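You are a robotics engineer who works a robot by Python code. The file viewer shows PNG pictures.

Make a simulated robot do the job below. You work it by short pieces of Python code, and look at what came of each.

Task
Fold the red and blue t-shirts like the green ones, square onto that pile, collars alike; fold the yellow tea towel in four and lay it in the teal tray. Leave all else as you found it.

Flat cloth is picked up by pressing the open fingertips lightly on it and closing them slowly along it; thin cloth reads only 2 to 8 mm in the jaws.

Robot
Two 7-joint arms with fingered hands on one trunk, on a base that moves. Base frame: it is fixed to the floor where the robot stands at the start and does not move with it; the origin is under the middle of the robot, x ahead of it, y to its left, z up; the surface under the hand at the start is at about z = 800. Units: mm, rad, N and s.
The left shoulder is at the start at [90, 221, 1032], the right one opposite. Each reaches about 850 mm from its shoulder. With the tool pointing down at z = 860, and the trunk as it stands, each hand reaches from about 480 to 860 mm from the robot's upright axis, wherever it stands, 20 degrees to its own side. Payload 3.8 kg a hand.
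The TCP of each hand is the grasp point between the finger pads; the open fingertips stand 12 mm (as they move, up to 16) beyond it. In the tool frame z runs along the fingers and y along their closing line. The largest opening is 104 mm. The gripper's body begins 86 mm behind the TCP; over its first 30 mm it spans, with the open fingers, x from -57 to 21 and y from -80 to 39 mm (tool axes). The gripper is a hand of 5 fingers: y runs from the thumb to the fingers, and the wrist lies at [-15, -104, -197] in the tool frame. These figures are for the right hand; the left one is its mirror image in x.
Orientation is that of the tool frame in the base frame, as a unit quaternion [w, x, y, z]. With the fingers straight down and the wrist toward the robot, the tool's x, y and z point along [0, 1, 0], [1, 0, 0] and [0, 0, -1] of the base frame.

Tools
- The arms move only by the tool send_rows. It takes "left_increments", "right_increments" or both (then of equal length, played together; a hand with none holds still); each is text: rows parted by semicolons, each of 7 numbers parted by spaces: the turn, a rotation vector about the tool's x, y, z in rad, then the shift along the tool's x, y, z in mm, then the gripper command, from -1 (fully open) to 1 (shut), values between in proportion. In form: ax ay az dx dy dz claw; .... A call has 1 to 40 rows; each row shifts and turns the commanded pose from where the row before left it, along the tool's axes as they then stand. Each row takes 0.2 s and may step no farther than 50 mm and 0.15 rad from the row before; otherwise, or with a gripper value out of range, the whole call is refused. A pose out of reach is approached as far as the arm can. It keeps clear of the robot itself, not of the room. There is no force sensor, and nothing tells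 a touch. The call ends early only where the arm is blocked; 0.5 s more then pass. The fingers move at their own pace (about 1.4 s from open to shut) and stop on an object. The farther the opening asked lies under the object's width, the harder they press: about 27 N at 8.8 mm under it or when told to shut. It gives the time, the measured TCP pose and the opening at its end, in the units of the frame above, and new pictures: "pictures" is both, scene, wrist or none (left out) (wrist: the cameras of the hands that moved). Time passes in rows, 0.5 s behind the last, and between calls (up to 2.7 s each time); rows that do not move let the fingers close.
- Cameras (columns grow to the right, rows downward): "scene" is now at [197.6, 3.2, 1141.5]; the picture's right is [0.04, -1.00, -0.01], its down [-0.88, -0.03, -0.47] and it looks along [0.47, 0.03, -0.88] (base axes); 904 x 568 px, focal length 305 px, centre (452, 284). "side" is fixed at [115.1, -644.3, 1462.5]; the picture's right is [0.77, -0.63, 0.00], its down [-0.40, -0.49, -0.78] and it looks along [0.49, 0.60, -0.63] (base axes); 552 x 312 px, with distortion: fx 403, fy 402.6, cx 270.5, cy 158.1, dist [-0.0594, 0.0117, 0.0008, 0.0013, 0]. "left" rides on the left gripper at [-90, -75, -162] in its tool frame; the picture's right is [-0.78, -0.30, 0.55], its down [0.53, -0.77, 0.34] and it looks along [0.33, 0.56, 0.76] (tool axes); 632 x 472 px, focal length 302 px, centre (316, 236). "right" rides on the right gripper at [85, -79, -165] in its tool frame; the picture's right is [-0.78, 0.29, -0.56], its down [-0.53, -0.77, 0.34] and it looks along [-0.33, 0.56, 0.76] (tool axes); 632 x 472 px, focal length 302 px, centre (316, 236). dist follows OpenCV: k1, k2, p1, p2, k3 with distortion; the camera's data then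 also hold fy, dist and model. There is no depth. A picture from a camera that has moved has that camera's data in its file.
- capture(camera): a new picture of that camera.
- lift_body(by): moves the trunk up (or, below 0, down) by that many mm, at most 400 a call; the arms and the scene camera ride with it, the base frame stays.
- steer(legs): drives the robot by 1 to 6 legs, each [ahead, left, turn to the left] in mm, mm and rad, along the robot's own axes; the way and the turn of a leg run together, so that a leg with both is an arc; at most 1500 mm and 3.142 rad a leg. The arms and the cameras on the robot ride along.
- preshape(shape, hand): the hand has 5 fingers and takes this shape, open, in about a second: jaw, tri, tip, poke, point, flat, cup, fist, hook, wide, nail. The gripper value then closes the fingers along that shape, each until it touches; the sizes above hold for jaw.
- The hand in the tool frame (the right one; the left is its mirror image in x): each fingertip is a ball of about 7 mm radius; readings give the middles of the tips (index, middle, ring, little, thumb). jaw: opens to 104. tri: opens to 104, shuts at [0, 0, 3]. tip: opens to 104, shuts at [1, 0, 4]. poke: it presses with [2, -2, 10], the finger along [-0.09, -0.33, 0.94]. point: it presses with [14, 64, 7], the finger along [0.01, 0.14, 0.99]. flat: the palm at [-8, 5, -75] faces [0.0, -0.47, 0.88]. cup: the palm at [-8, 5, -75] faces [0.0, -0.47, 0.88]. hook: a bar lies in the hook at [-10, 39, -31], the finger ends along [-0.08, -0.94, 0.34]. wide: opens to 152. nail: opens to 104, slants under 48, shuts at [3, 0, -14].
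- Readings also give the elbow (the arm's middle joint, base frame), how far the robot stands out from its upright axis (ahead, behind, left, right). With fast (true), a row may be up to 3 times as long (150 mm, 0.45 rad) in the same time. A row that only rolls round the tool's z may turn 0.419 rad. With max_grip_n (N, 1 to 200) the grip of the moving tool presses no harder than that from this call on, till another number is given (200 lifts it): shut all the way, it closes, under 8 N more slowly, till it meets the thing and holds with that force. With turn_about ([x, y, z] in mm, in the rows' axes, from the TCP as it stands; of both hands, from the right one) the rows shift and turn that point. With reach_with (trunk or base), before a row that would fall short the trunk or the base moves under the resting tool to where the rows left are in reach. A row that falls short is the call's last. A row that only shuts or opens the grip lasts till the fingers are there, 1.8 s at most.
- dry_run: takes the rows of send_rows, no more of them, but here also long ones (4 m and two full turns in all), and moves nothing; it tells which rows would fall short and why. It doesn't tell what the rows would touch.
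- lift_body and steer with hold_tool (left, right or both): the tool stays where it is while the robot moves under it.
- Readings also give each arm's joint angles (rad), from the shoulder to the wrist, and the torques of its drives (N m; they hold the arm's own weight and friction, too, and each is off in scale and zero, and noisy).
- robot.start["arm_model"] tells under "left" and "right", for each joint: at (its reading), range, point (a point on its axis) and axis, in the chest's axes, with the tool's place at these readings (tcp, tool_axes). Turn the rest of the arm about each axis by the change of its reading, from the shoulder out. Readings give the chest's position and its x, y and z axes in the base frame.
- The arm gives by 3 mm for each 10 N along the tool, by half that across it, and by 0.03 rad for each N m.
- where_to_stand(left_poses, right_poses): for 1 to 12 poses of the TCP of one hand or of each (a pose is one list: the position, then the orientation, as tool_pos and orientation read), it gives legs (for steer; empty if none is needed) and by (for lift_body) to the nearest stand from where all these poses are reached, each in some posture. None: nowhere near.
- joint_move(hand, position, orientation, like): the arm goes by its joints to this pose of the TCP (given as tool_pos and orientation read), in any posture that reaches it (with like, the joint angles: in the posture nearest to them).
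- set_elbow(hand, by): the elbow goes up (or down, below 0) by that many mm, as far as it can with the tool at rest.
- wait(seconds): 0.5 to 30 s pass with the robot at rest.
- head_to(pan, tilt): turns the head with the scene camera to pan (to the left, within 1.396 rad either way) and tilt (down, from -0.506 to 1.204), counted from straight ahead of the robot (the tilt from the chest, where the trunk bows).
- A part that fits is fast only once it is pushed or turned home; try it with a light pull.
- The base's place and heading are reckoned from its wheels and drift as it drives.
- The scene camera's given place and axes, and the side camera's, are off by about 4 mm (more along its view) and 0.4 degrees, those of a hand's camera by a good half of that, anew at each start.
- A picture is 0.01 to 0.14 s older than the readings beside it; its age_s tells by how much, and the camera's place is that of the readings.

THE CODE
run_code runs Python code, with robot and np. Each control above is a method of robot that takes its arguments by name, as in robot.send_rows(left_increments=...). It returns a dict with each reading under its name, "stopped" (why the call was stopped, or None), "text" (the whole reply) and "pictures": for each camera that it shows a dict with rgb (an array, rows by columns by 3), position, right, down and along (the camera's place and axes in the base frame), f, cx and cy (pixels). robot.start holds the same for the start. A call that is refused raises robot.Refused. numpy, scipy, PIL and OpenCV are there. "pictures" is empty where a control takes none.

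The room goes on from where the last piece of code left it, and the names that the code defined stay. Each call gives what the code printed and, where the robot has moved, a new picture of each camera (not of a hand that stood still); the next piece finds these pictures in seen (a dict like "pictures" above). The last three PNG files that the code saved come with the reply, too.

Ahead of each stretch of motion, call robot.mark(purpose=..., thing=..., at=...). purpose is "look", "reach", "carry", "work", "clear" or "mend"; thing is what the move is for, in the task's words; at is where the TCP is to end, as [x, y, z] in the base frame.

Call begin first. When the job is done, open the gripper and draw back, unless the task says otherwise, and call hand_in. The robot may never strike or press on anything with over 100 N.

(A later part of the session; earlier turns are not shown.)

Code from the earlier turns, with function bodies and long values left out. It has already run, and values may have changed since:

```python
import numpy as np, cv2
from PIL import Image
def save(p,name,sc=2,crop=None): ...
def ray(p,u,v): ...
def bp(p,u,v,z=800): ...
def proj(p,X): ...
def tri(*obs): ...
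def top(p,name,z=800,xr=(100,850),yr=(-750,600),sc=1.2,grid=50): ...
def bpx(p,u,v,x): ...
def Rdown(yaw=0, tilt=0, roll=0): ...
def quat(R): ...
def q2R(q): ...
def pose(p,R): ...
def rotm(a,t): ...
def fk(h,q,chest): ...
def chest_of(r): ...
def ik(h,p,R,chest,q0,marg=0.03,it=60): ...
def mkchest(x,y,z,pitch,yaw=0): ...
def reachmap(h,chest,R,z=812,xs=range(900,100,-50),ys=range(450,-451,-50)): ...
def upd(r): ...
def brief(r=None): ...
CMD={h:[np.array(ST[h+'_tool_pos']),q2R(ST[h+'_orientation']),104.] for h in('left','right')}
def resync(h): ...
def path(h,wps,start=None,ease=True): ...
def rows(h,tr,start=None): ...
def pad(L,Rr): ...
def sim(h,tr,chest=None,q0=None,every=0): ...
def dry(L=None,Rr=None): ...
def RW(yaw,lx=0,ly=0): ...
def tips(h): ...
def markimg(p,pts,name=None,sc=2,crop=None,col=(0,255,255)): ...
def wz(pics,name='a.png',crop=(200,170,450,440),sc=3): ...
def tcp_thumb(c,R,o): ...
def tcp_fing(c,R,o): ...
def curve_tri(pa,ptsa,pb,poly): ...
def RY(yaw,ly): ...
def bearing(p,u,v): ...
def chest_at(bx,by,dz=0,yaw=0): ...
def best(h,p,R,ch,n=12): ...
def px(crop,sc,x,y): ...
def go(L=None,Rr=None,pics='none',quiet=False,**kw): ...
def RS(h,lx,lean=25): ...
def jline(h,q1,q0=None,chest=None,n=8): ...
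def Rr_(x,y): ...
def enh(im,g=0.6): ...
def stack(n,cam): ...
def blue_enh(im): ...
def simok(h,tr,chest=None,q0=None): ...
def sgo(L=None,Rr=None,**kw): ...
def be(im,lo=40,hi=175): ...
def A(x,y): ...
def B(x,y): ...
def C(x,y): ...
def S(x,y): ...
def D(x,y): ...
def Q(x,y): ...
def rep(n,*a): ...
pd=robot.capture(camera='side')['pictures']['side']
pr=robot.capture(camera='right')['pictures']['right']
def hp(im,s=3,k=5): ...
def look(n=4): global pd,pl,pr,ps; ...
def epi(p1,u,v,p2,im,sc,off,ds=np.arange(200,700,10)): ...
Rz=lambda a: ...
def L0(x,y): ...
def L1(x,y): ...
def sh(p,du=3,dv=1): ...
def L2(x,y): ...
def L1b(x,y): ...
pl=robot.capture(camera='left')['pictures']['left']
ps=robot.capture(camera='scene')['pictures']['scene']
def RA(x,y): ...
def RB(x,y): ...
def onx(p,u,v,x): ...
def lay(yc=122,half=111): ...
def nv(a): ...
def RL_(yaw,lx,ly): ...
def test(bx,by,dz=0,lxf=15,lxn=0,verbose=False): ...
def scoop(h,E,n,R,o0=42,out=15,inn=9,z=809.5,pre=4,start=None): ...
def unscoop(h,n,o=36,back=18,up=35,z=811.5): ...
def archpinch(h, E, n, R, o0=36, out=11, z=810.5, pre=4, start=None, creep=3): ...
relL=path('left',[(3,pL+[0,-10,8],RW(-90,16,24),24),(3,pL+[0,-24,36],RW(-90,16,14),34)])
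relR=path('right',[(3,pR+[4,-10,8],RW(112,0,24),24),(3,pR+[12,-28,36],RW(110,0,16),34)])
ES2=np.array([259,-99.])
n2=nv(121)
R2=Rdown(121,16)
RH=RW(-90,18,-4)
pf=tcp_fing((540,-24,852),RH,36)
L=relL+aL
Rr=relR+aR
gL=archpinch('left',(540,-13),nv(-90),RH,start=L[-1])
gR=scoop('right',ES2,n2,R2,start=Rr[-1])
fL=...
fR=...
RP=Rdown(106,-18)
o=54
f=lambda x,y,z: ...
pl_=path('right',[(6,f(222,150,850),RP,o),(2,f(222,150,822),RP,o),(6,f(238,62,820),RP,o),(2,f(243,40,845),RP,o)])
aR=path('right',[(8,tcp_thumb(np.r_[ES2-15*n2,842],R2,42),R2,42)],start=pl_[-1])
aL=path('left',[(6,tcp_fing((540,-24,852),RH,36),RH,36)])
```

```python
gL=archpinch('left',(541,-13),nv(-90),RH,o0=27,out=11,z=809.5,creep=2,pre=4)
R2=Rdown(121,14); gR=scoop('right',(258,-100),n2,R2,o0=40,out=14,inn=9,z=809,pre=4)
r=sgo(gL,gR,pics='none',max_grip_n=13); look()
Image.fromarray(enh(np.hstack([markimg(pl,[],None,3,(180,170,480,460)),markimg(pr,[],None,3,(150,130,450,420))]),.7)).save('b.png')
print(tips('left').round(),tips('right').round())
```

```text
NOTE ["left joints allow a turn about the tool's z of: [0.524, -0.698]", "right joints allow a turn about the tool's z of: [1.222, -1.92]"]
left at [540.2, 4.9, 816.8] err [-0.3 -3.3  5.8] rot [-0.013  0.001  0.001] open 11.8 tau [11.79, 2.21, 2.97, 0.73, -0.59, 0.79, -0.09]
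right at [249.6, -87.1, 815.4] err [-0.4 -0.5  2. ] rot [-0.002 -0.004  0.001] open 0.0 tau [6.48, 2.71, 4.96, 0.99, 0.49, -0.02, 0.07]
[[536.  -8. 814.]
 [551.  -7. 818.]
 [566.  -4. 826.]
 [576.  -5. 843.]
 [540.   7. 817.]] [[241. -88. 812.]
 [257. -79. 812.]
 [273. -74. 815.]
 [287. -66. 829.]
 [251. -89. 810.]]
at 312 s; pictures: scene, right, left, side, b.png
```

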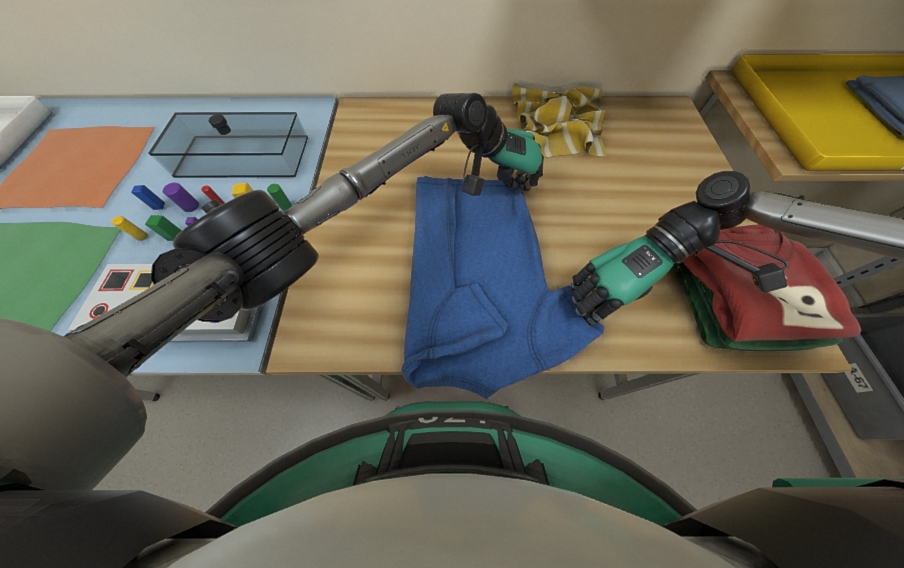

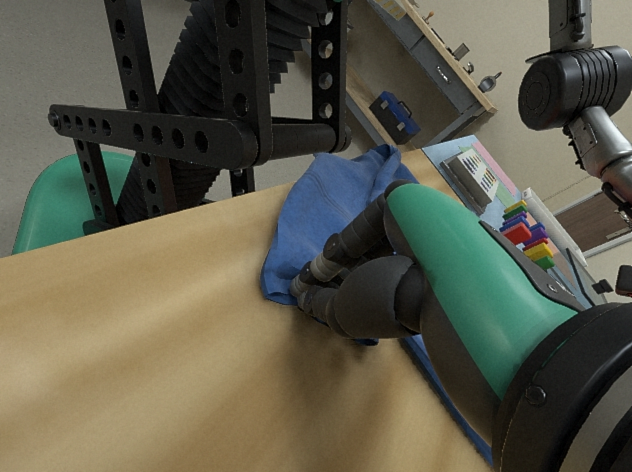

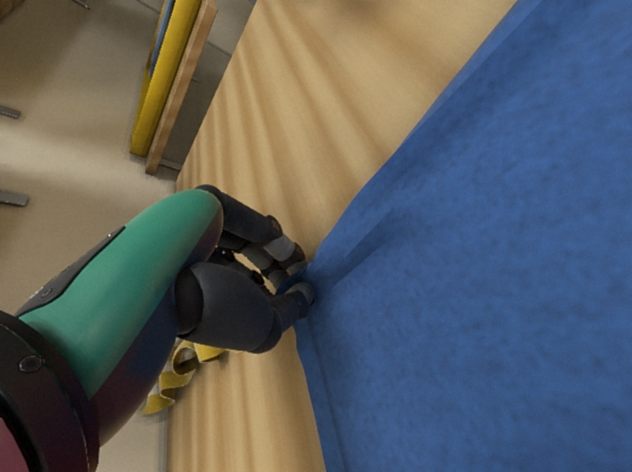

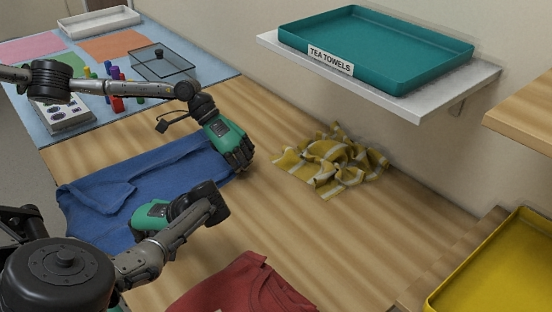

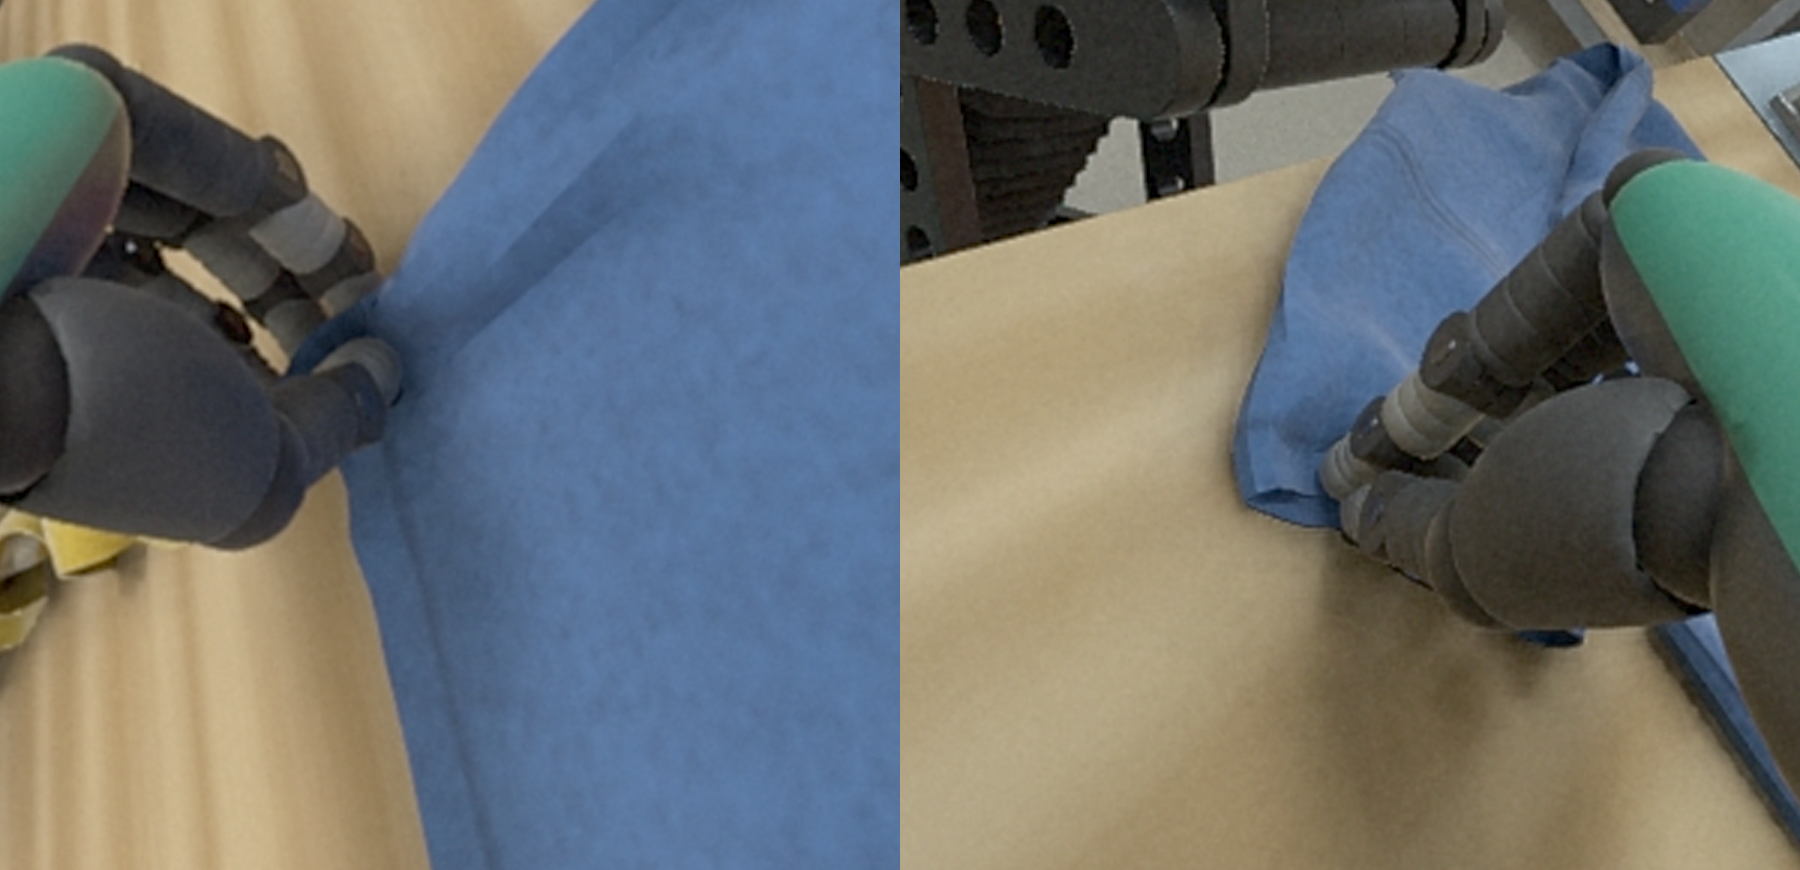

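```python
robot.mark(purpose='mend',thing='blue t-shirt',at=[245,-80,815])
R2=Rdown(118,2)
Rr=path('right',[(2,(249,-87,828),Rdown(120,10),8),(4,(247,-82,838),R2,42)])
L=path('left',[(3,(540.5,8,817),RH,0)])
r=sgo(L,Rr,pics='none'); look()
save(enh(markimg(pr,tips('right'),None,3,(150,130,450,420)),.7),'b.png',1.3)
Image.fromarray(enh(np.hstack([top(ps,None,807,(180,340),(-150,10),5,10),top(sh(pr,7,0),None,807,(180,340),(-150,10),5,10)]),0.7)).save('a.png')
```

```text
NOTE ["left joints allow a turn about the tool's z of: [0.524, -0.698]", "right joints allow a turn about the tool's z of: [1.222, -2.443]"]
left at [540.6, 8.3, 817.3] err [0.1 0.3 0.3] rot [0.001 0.005 0.001] open 11.5 tau [15.85, -1.37, 5.17, 3.63, 0.35, -0.34, 0.07]
right at [247.4, -81.8, 839.4] err [0.4 0.2 1.4] rot [ 0.    -0.    -0.004] open 38.1 tau [6.92, 3.29, 5.85, 0.95, 0.83, -0.11, 0.11]
at 314 s; pictures: scene, right, left, side, b.png, a.png
```

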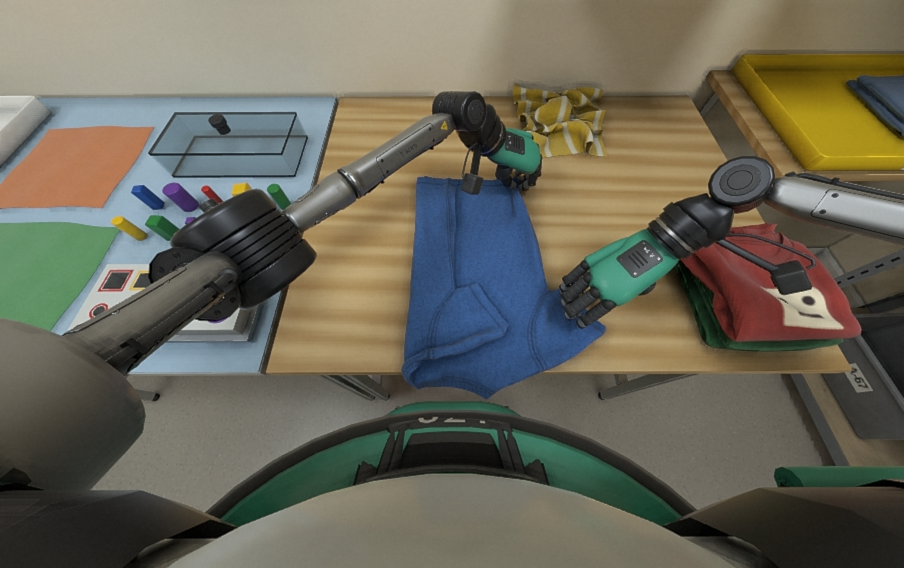

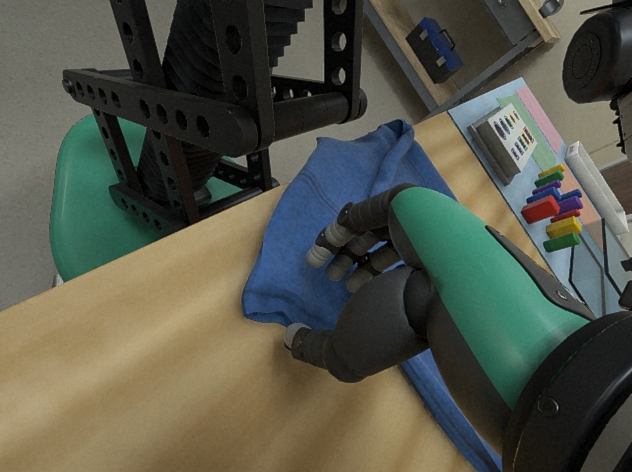

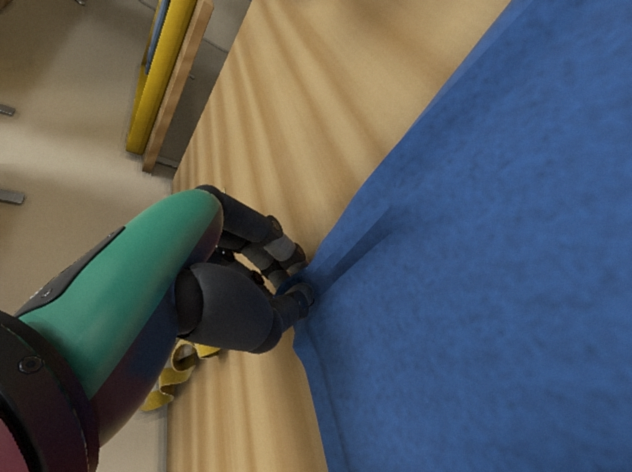

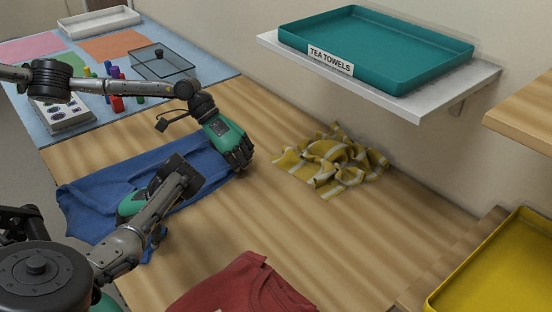

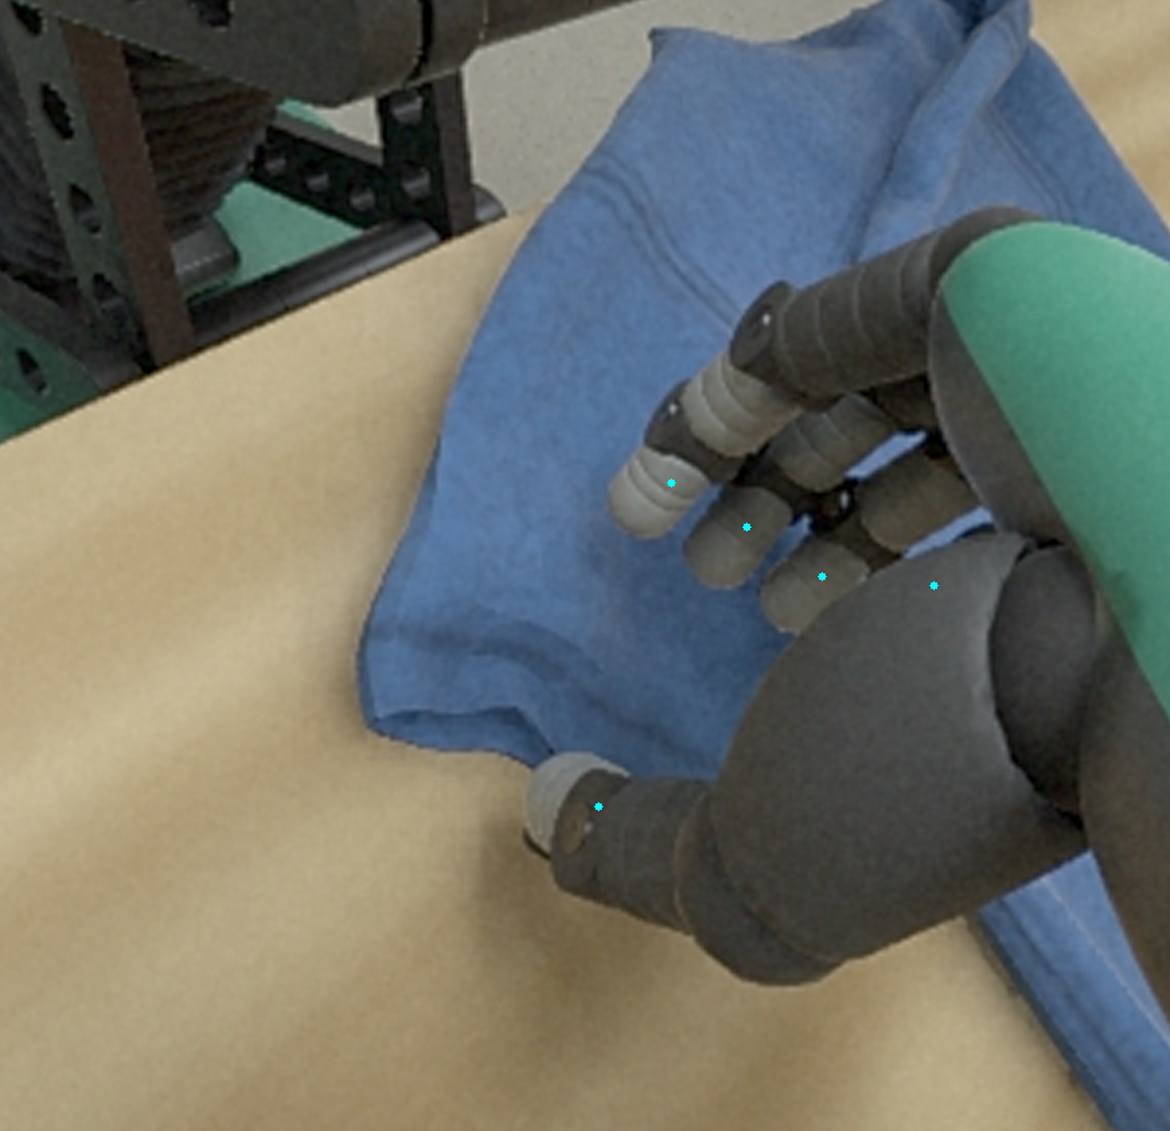

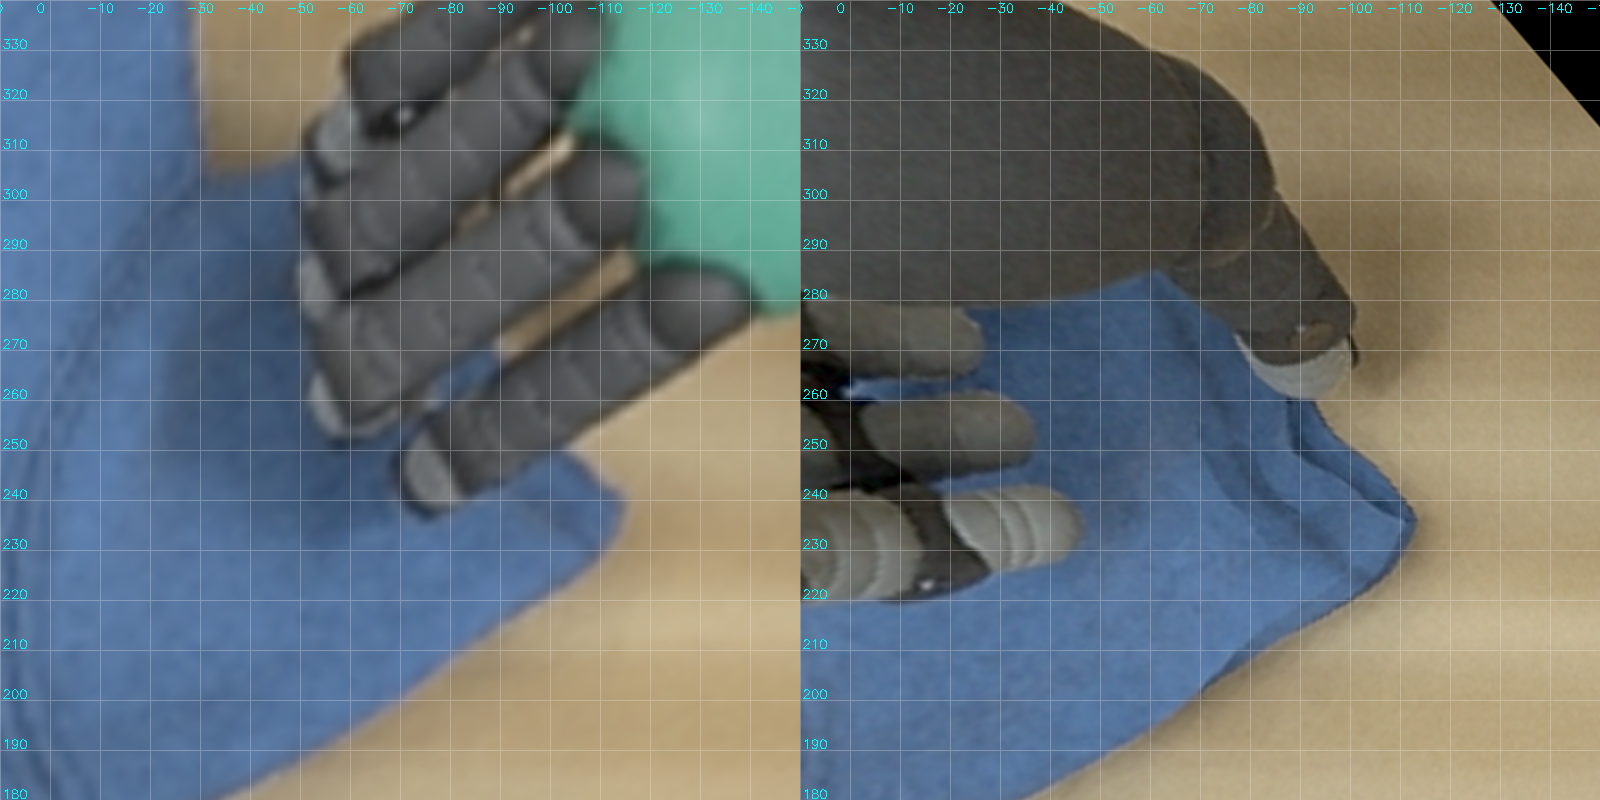

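```python
look()
import inspect
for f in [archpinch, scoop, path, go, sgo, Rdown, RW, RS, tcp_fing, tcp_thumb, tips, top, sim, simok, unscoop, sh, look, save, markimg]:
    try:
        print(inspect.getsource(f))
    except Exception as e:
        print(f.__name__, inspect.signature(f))
print(CMD)
save(ps,'a.png',1.5); save(pr,'b.png',1.5); save(pd,'c.png',2)
```

```text
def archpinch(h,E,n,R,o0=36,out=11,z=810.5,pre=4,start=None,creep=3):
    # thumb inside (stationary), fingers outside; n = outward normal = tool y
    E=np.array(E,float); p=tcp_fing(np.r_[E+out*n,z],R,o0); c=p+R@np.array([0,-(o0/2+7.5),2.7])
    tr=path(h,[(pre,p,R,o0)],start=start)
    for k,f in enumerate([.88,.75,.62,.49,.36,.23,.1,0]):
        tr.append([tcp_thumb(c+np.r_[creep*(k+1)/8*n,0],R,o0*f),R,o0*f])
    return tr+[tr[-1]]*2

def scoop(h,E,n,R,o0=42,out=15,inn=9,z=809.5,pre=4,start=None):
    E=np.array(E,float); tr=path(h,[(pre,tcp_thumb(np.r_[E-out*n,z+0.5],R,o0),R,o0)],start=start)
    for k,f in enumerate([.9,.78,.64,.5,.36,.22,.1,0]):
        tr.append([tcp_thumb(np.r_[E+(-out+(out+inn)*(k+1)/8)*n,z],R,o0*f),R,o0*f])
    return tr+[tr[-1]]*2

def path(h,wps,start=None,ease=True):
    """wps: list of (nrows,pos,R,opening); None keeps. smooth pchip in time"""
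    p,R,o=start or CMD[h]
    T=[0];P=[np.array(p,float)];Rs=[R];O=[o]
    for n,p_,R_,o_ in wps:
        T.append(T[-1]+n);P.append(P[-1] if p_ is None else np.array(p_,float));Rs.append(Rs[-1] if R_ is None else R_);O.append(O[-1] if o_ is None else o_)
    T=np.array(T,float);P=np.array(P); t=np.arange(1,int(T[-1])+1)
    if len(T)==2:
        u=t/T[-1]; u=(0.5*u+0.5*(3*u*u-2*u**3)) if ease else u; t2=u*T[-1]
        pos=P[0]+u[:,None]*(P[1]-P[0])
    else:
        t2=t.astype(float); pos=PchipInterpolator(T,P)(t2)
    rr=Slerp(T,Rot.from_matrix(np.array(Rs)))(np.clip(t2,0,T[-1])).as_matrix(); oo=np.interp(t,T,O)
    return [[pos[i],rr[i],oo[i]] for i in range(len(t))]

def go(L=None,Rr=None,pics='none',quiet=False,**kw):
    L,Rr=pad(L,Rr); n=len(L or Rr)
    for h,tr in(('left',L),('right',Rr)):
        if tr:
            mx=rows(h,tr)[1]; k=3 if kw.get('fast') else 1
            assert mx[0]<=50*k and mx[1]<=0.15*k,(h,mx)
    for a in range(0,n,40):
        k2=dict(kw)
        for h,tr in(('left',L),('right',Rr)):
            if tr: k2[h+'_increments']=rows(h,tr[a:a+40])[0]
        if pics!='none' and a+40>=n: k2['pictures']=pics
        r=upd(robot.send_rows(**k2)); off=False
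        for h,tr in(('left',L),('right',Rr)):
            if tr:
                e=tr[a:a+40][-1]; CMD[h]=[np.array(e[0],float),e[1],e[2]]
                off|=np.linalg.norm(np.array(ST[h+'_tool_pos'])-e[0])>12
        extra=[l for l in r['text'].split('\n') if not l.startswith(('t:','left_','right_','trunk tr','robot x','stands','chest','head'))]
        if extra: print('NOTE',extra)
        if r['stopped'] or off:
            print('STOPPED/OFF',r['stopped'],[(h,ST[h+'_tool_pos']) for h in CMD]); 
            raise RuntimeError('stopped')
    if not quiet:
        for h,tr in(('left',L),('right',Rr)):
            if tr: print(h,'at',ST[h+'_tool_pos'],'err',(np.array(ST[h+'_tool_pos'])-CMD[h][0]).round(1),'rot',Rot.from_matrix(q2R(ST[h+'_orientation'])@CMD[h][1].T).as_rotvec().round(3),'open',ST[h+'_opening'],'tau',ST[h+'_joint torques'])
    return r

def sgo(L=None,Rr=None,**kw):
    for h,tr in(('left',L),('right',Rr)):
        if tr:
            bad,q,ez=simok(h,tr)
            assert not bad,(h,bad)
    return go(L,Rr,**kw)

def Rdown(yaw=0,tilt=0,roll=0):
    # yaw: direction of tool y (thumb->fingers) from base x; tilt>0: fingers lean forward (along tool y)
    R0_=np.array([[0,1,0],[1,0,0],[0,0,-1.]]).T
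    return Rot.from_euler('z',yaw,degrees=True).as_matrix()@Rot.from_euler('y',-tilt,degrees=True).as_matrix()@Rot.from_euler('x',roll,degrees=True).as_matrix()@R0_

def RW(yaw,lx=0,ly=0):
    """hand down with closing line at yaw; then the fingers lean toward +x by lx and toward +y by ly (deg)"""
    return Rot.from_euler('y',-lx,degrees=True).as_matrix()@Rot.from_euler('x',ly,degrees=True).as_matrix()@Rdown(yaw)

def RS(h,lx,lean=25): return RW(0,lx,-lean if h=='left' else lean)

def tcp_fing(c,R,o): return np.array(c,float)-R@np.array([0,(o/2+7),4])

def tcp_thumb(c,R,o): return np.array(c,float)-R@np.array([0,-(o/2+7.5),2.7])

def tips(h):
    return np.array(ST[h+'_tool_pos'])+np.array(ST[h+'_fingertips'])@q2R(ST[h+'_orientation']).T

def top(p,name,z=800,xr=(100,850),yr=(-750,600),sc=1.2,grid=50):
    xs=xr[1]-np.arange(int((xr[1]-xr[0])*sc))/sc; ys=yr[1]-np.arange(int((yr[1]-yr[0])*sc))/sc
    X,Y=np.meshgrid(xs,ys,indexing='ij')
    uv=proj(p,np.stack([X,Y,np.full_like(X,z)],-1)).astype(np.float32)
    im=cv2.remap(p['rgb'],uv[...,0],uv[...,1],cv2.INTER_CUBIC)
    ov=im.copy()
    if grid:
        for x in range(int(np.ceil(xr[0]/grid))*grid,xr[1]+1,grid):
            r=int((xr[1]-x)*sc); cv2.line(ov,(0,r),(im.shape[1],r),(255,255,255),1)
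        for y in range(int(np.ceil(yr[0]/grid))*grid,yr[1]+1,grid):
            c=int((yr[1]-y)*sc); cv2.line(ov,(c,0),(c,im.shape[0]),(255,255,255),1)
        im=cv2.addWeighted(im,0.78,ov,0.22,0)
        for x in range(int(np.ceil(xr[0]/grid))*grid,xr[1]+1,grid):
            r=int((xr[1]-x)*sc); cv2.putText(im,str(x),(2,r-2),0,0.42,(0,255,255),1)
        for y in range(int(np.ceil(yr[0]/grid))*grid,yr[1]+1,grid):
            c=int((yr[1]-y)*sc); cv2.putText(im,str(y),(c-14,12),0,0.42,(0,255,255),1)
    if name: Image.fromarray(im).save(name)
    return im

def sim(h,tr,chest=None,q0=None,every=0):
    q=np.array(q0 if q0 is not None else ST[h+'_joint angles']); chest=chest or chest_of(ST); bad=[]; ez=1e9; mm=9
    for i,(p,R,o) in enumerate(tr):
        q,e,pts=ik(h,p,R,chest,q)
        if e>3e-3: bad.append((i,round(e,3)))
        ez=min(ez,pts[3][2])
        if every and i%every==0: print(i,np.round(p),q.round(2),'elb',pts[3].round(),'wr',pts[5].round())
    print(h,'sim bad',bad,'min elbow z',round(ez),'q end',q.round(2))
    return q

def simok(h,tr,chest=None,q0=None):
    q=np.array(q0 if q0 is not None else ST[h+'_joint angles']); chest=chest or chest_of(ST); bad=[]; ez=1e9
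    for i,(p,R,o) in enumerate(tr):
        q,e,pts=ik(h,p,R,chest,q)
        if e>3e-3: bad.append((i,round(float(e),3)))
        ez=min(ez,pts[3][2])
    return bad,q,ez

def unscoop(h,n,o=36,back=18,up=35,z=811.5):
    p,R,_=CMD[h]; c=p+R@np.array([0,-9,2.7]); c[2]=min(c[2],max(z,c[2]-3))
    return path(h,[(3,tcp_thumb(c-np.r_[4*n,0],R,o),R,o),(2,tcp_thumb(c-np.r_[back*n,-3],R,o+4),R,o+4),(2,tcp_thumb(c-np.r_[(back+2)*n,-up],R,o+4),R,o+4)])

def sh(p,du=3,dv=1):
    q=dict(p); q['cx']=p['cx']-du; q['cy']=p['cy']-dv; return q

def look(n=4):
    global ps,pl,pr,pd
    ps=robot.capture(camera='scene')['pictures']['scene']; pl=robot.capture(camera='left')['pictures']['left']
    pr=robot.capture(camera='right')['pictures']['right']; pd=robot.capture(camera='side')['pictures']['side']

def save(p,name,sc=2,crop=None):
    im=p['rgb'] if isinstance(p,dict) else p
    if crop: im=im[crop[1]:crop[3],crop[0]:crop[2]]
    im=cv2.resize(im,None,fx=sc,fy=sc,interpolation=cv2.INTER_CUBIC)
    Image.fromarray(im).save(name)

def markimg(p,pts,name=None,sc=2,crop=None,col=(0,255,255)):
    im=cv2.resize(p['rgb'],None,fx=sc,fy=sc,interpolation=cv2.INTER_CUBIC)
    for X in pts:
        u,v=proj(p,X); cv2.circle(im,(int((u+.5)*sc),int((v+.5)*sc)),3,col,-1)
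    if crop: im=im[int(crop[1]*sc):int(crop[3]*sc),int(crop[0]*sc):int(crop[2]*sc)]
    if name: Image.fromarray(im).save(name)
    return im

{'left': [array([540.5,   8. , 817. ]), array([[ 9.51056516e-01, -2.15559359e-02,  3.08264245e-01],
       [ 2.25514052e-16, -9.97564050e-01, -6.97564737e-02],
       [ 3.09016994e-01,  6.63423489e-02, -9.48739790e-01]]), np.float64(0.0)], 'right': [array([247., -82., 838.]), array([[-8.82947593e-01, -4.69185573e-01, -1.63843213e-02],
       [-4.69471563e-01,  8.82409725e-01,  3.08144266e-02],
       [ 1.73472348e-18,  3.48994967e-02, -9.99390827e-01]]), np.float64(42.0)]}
at 314 s; pictures: a.png, b.png, c.png
```

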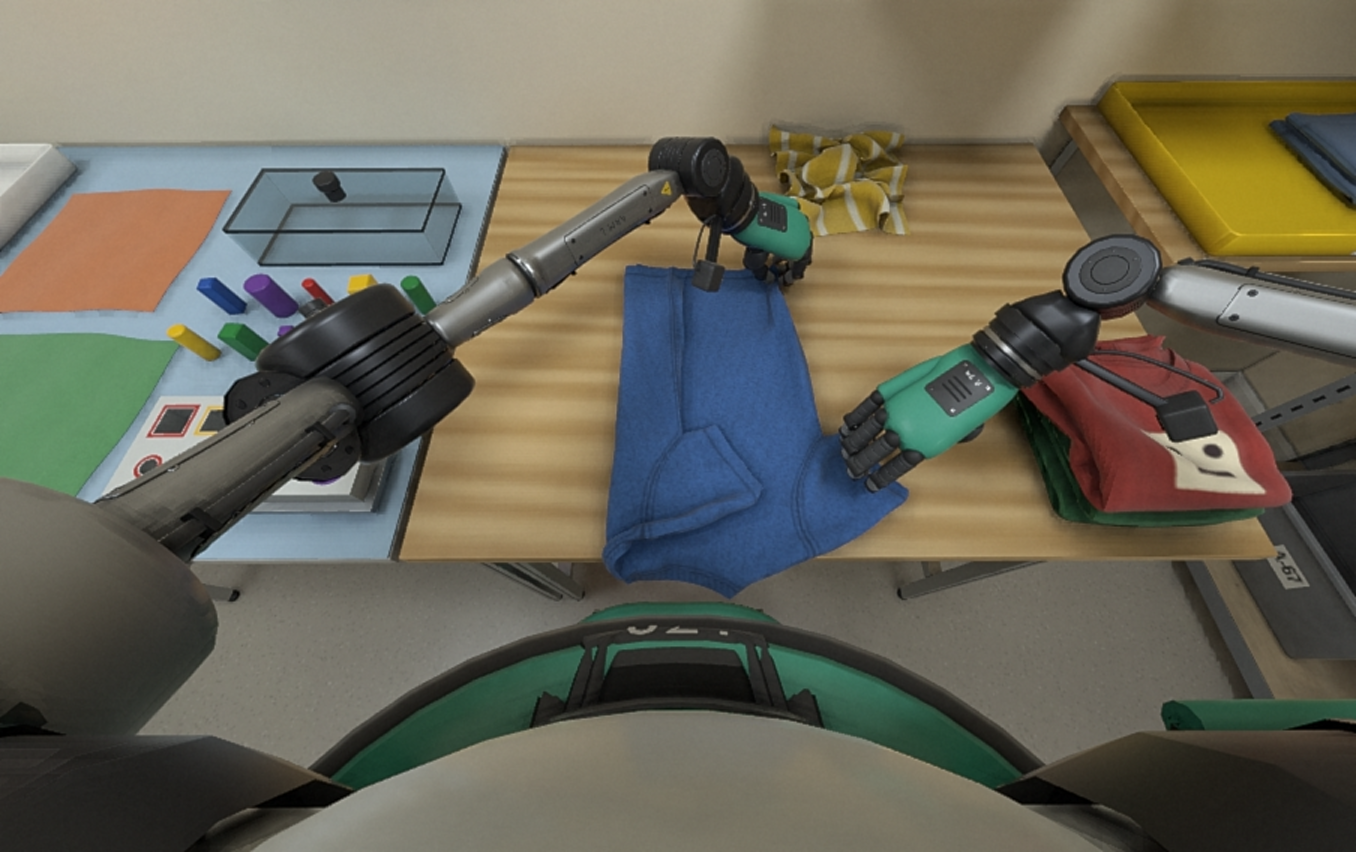

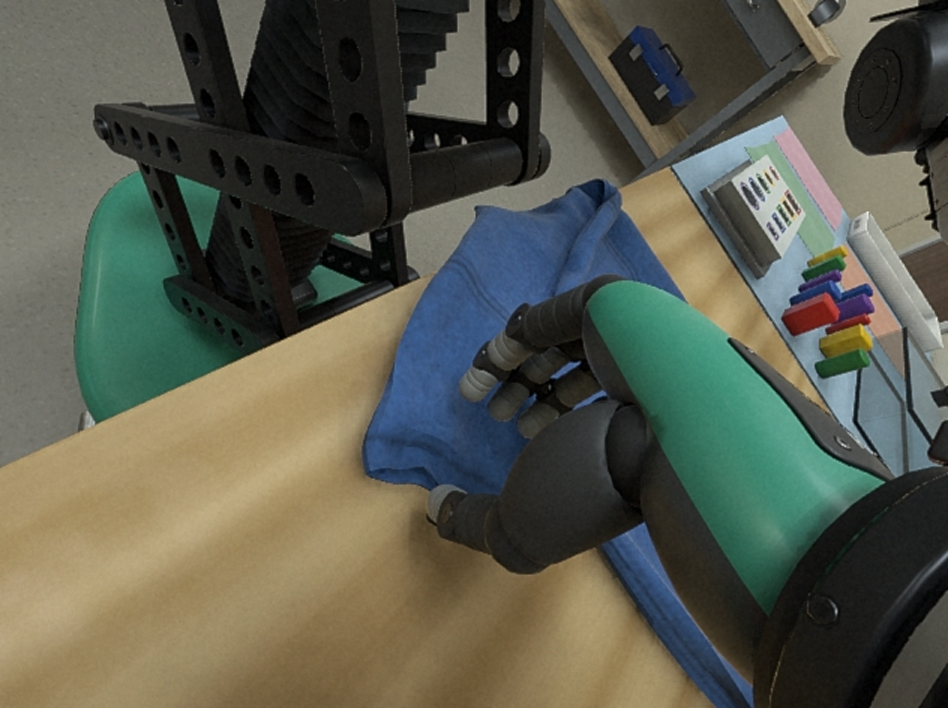

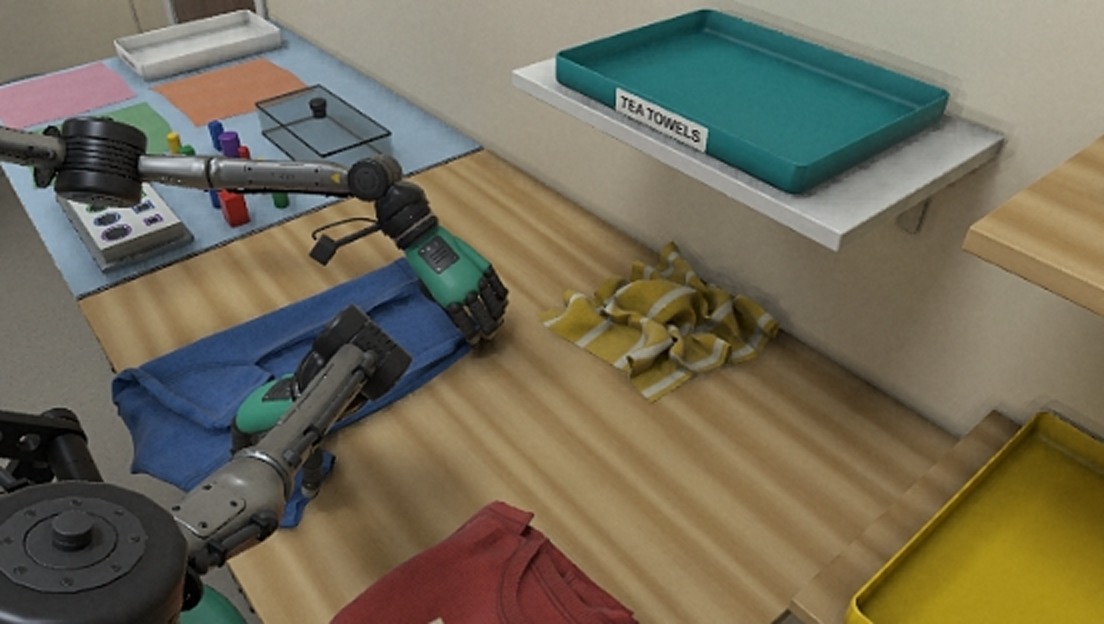

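```python
top(sh(pr,7,0),'a.png',z=806,xr=(120,380),yr=(-180,80),sc=3.5,grid=25)
top(ps,'b.png',z=806,xr=(100,620),yr=(-180,280),sc=2,grid=50)
print(tips('right').round(1)); print(tips('left').round(1))
save(enh(pr['rgb'],0.7),'c.png',4,crop=(220,220,400,380))
```

```text
[[ 229.1  -59.8  836.4]
 [ 243.8  -51.   836.6]
 [ 258.9  -45.8  840.4]
 [ 271.2  -34.8  851.5]
 [ 260.8 -106.8  835.6]]
[[ 5.356e+02 -4.500e+00  8.132e+02]
 [ 5.518e+02 -3.700e+00  8.185e+02]
 [ 5.667e+02 -4.000e-01  8.261e+02]
 [ 5.779e+02 -5.000e-01  8.429e+02]
 [ 5.387e+02  1.060e+01  8.174e+02]]
at 314 s; pictures: a.png, b.png, c.png
```

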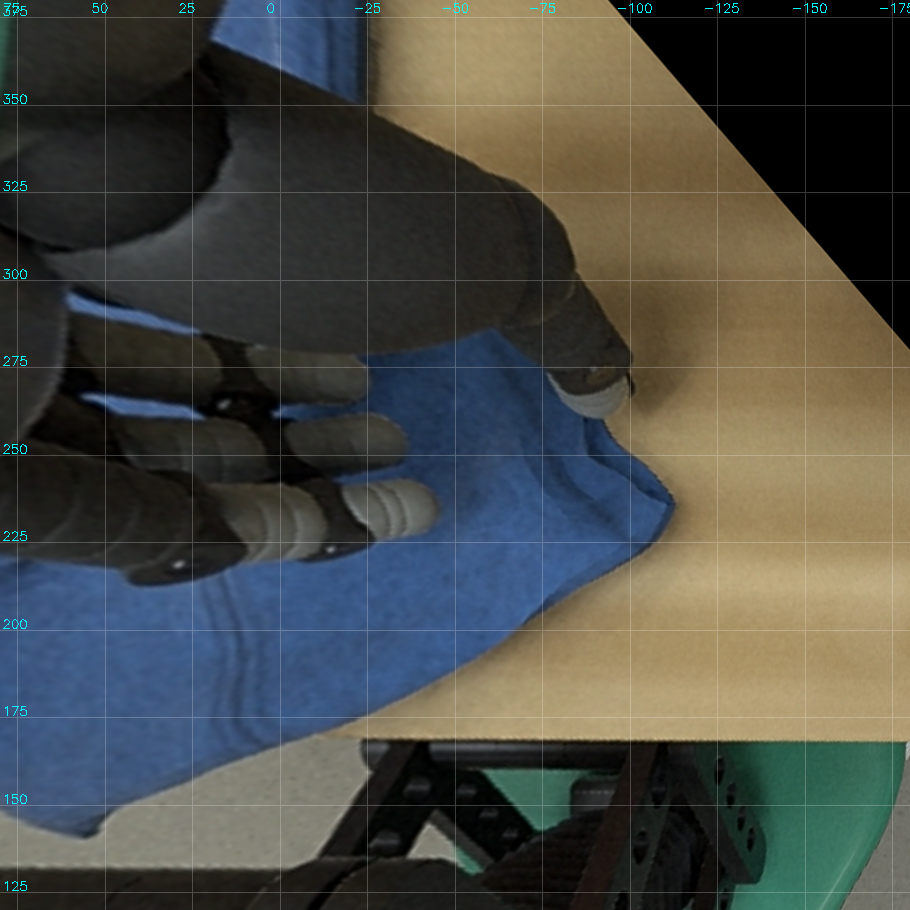

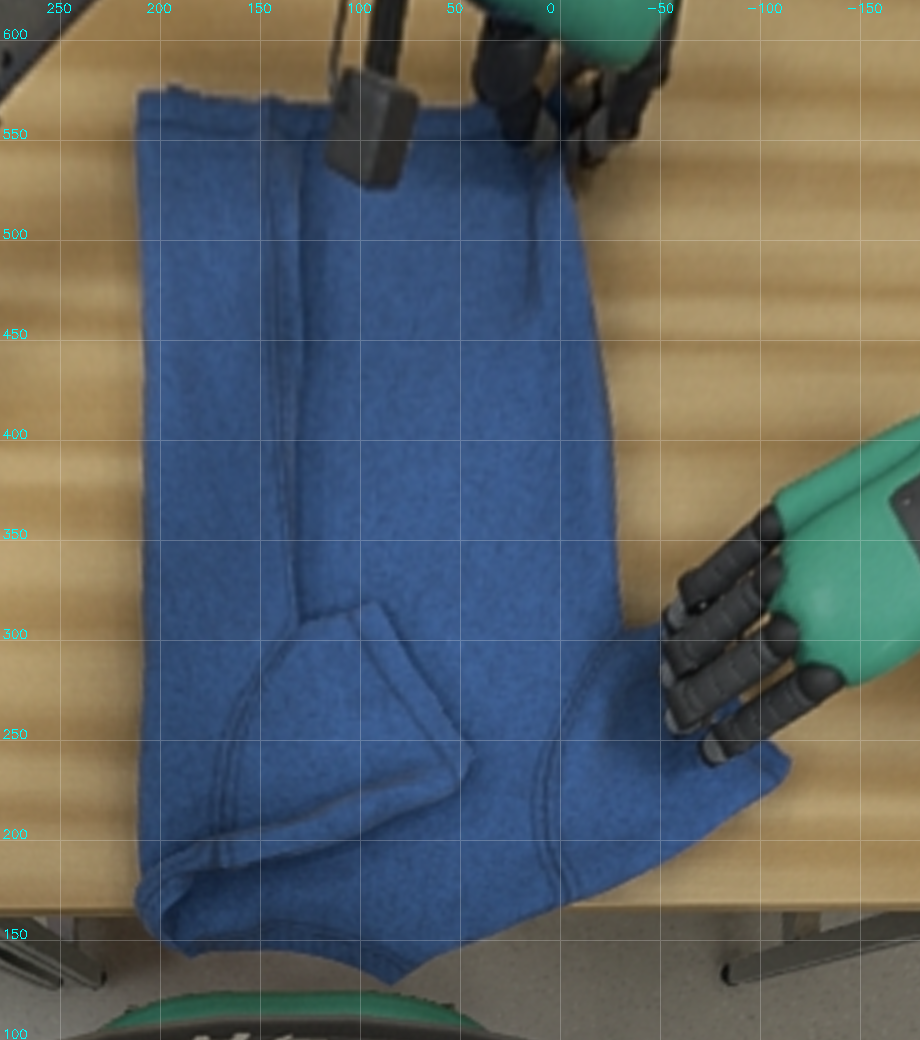

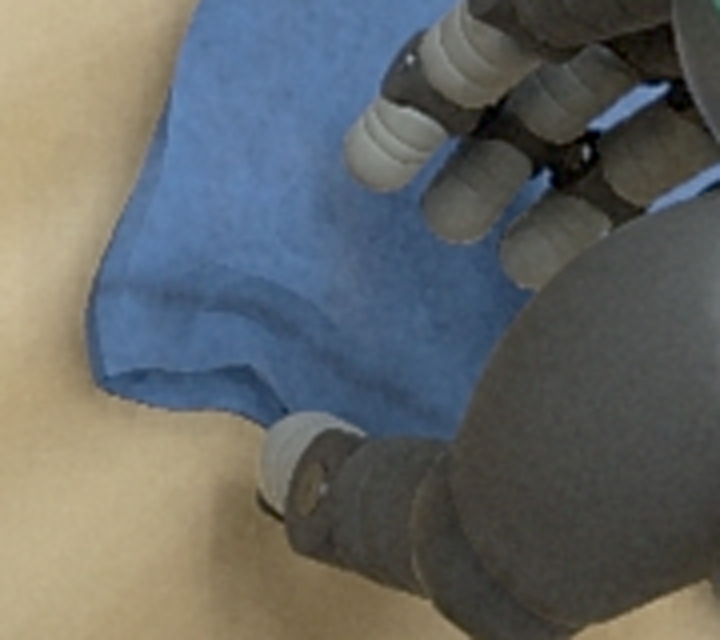

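```python
R=Rdown(118,2); n=nv(118); E=np.array([254,-95.]); o0=31
cf=np.r_[E+33*n,810.0]
tr=path('right',[(4,tcp_fing(cf,R,o0),R,o0)])
for k,f in enumerate([.88,.75,.62,.49,.36,.23,.1,0]):
    tr.append([tcp_fing(cf-np.r_[3*(k+1)/8*n,0],R,o0*f),R,o0*f])
tr+= [tr[-1]]*2
print(tr[3][0],tr[-1][0])
robot.mark(purpose='mend',thing='blue t-shirt right sleeve',at=[float(x) for x in tr[-1][0]])
r=sgo(None,tr,max_grip_n=13)
look(); print(tips('right').round(1))
save(enh(pr['rgb'],0.7),'a.png',4,crop=(220,220,400,380)); save(ps,'b.png',3,crop=(380,150,680,420))
```

```text
[249.12965111 -85.84020596 813.21232463] [243.26568942 -74.811698   813.75326683]
NOTE ["right joints allow a turn about the tool's z of: [1.047, -2.618]"]
right at [243.4, -75.8, 814.6] err [ 0.1 -1.   0.8] rot [ 0.002  0.    -0.004] open 8.5 tau [7.18, 3.58, 5.4, 1.57, 0.63, -0.13, 0.16]
[[232.9 -68.7 811.1]
 [249.4 -62.2 811.8]
 [263.2 -56.6 815.7]
 [276.9 -47.5 827.1]
 [244.2 -78.  814.3]]
at 318 s; pictures: scene, right, side, a.png, b.png
```

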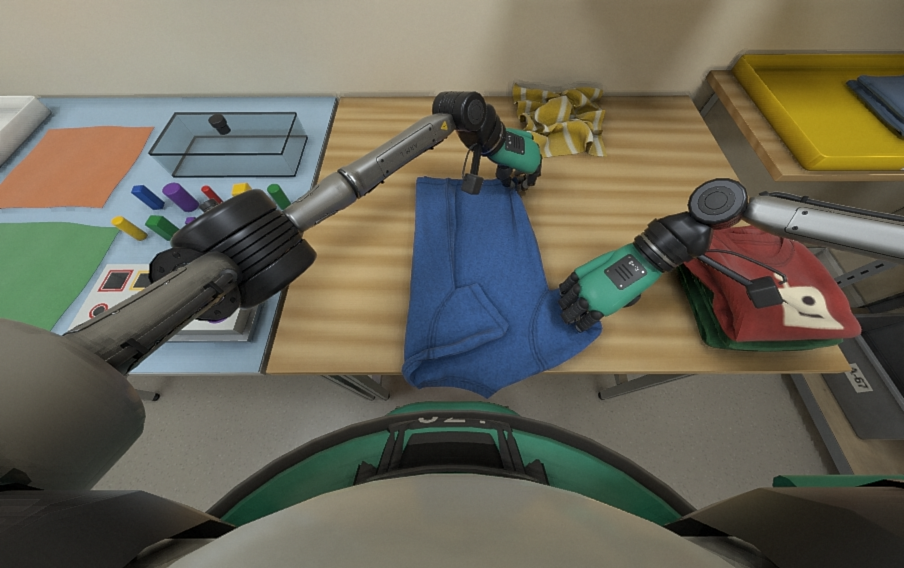

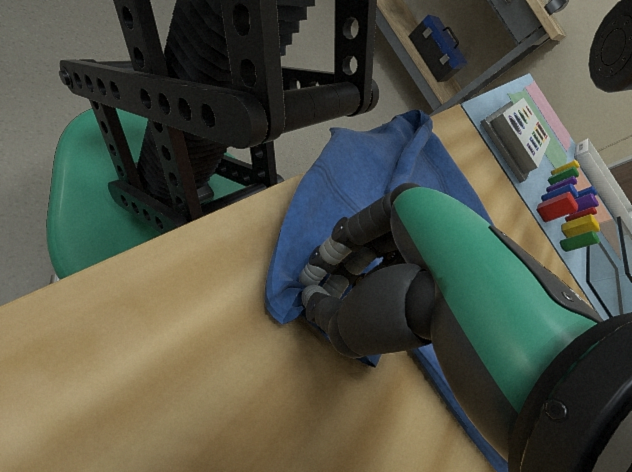

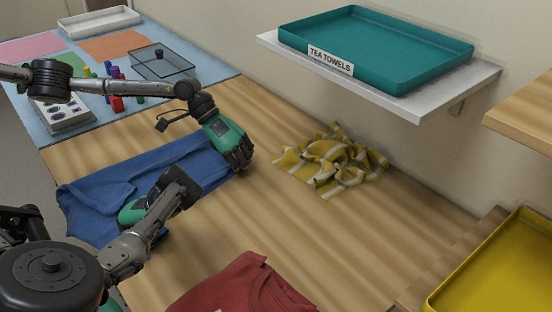

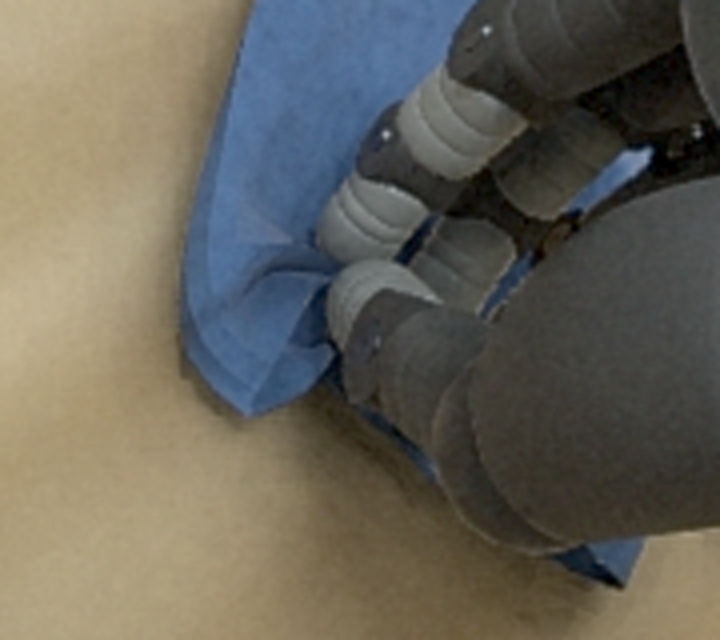

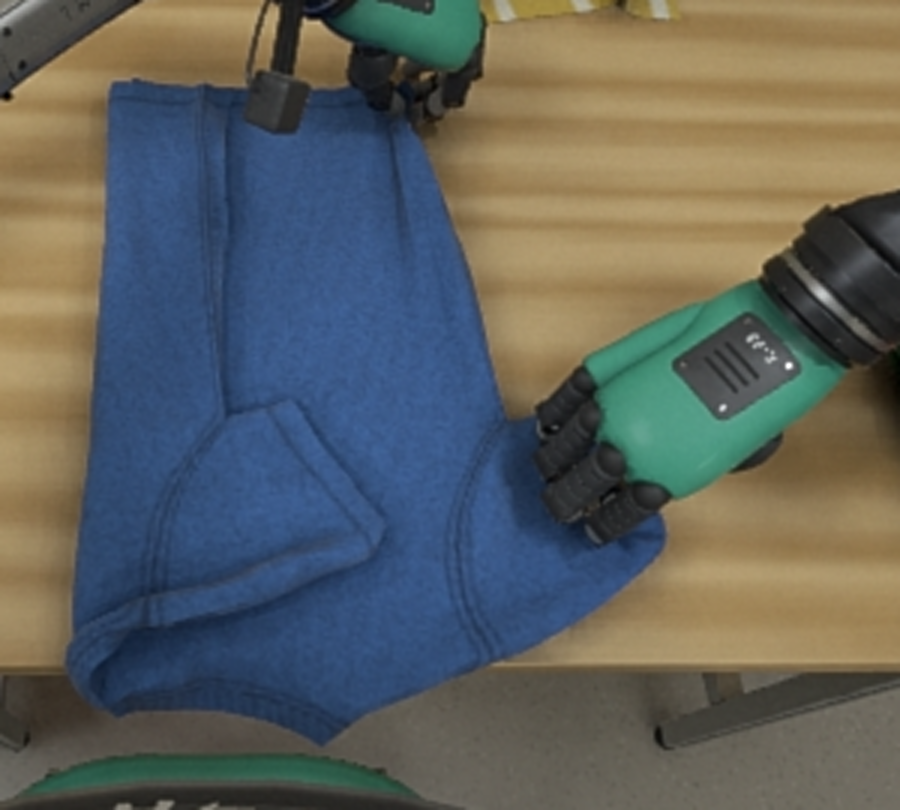

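```python
L=path('left',[(4,(540,20,845),RW(-90,18,-12),0),(4,(540,45,860),RW(-90,18,-20),0),(4,(540,78,846),RW(-90,18,-28),0),(4,(540,98,830),RW(-90,18,-33),0)])
Rr=path('right',[(4,(245,-25,865),RW(108,0,4),0),(4,(246,38,908),RW(94,0,-8),0),(4,(247,105,875),RW(78,0,-20),0),(4,(247,150,838),RW(66,0,-30),0)])
sim('left',L); sim('right',Rr)
print(dry(L,Rr))
```

```text
left sim bad [] min elbow z 974 q end [ 0.87  0.21 -0.66  0.97 -1.36  1.1   1.38]
right sim bad [] min elbow z 1118 q end [ 1.53  0.35 -1.8   2.15  1.03 -1.41  0.67]
left 16 max step [9.86  0.035]
right 16 max step [21.081  0.087]
every row is in reach
left fingertips at the last pose, as now bent (base frame): [[534.0, 88.0, 832.0], [550.0, 88.0, 837.0], [565.0, 92.0, 843.0], [577.0, 97.0, 858.0], [541.0, 102.0, 827.0]]
right fingertips at the last pose, as now bent (base frame): [[246.0, 158.0, 829.0], [261.0, 151.0, 835.0], [275.0, 146.0, 841.0], [290.0, 147.0, 854.0], [246.0, 148.0, 839.0]]
None
at 318 s; pictures: scene, side
```

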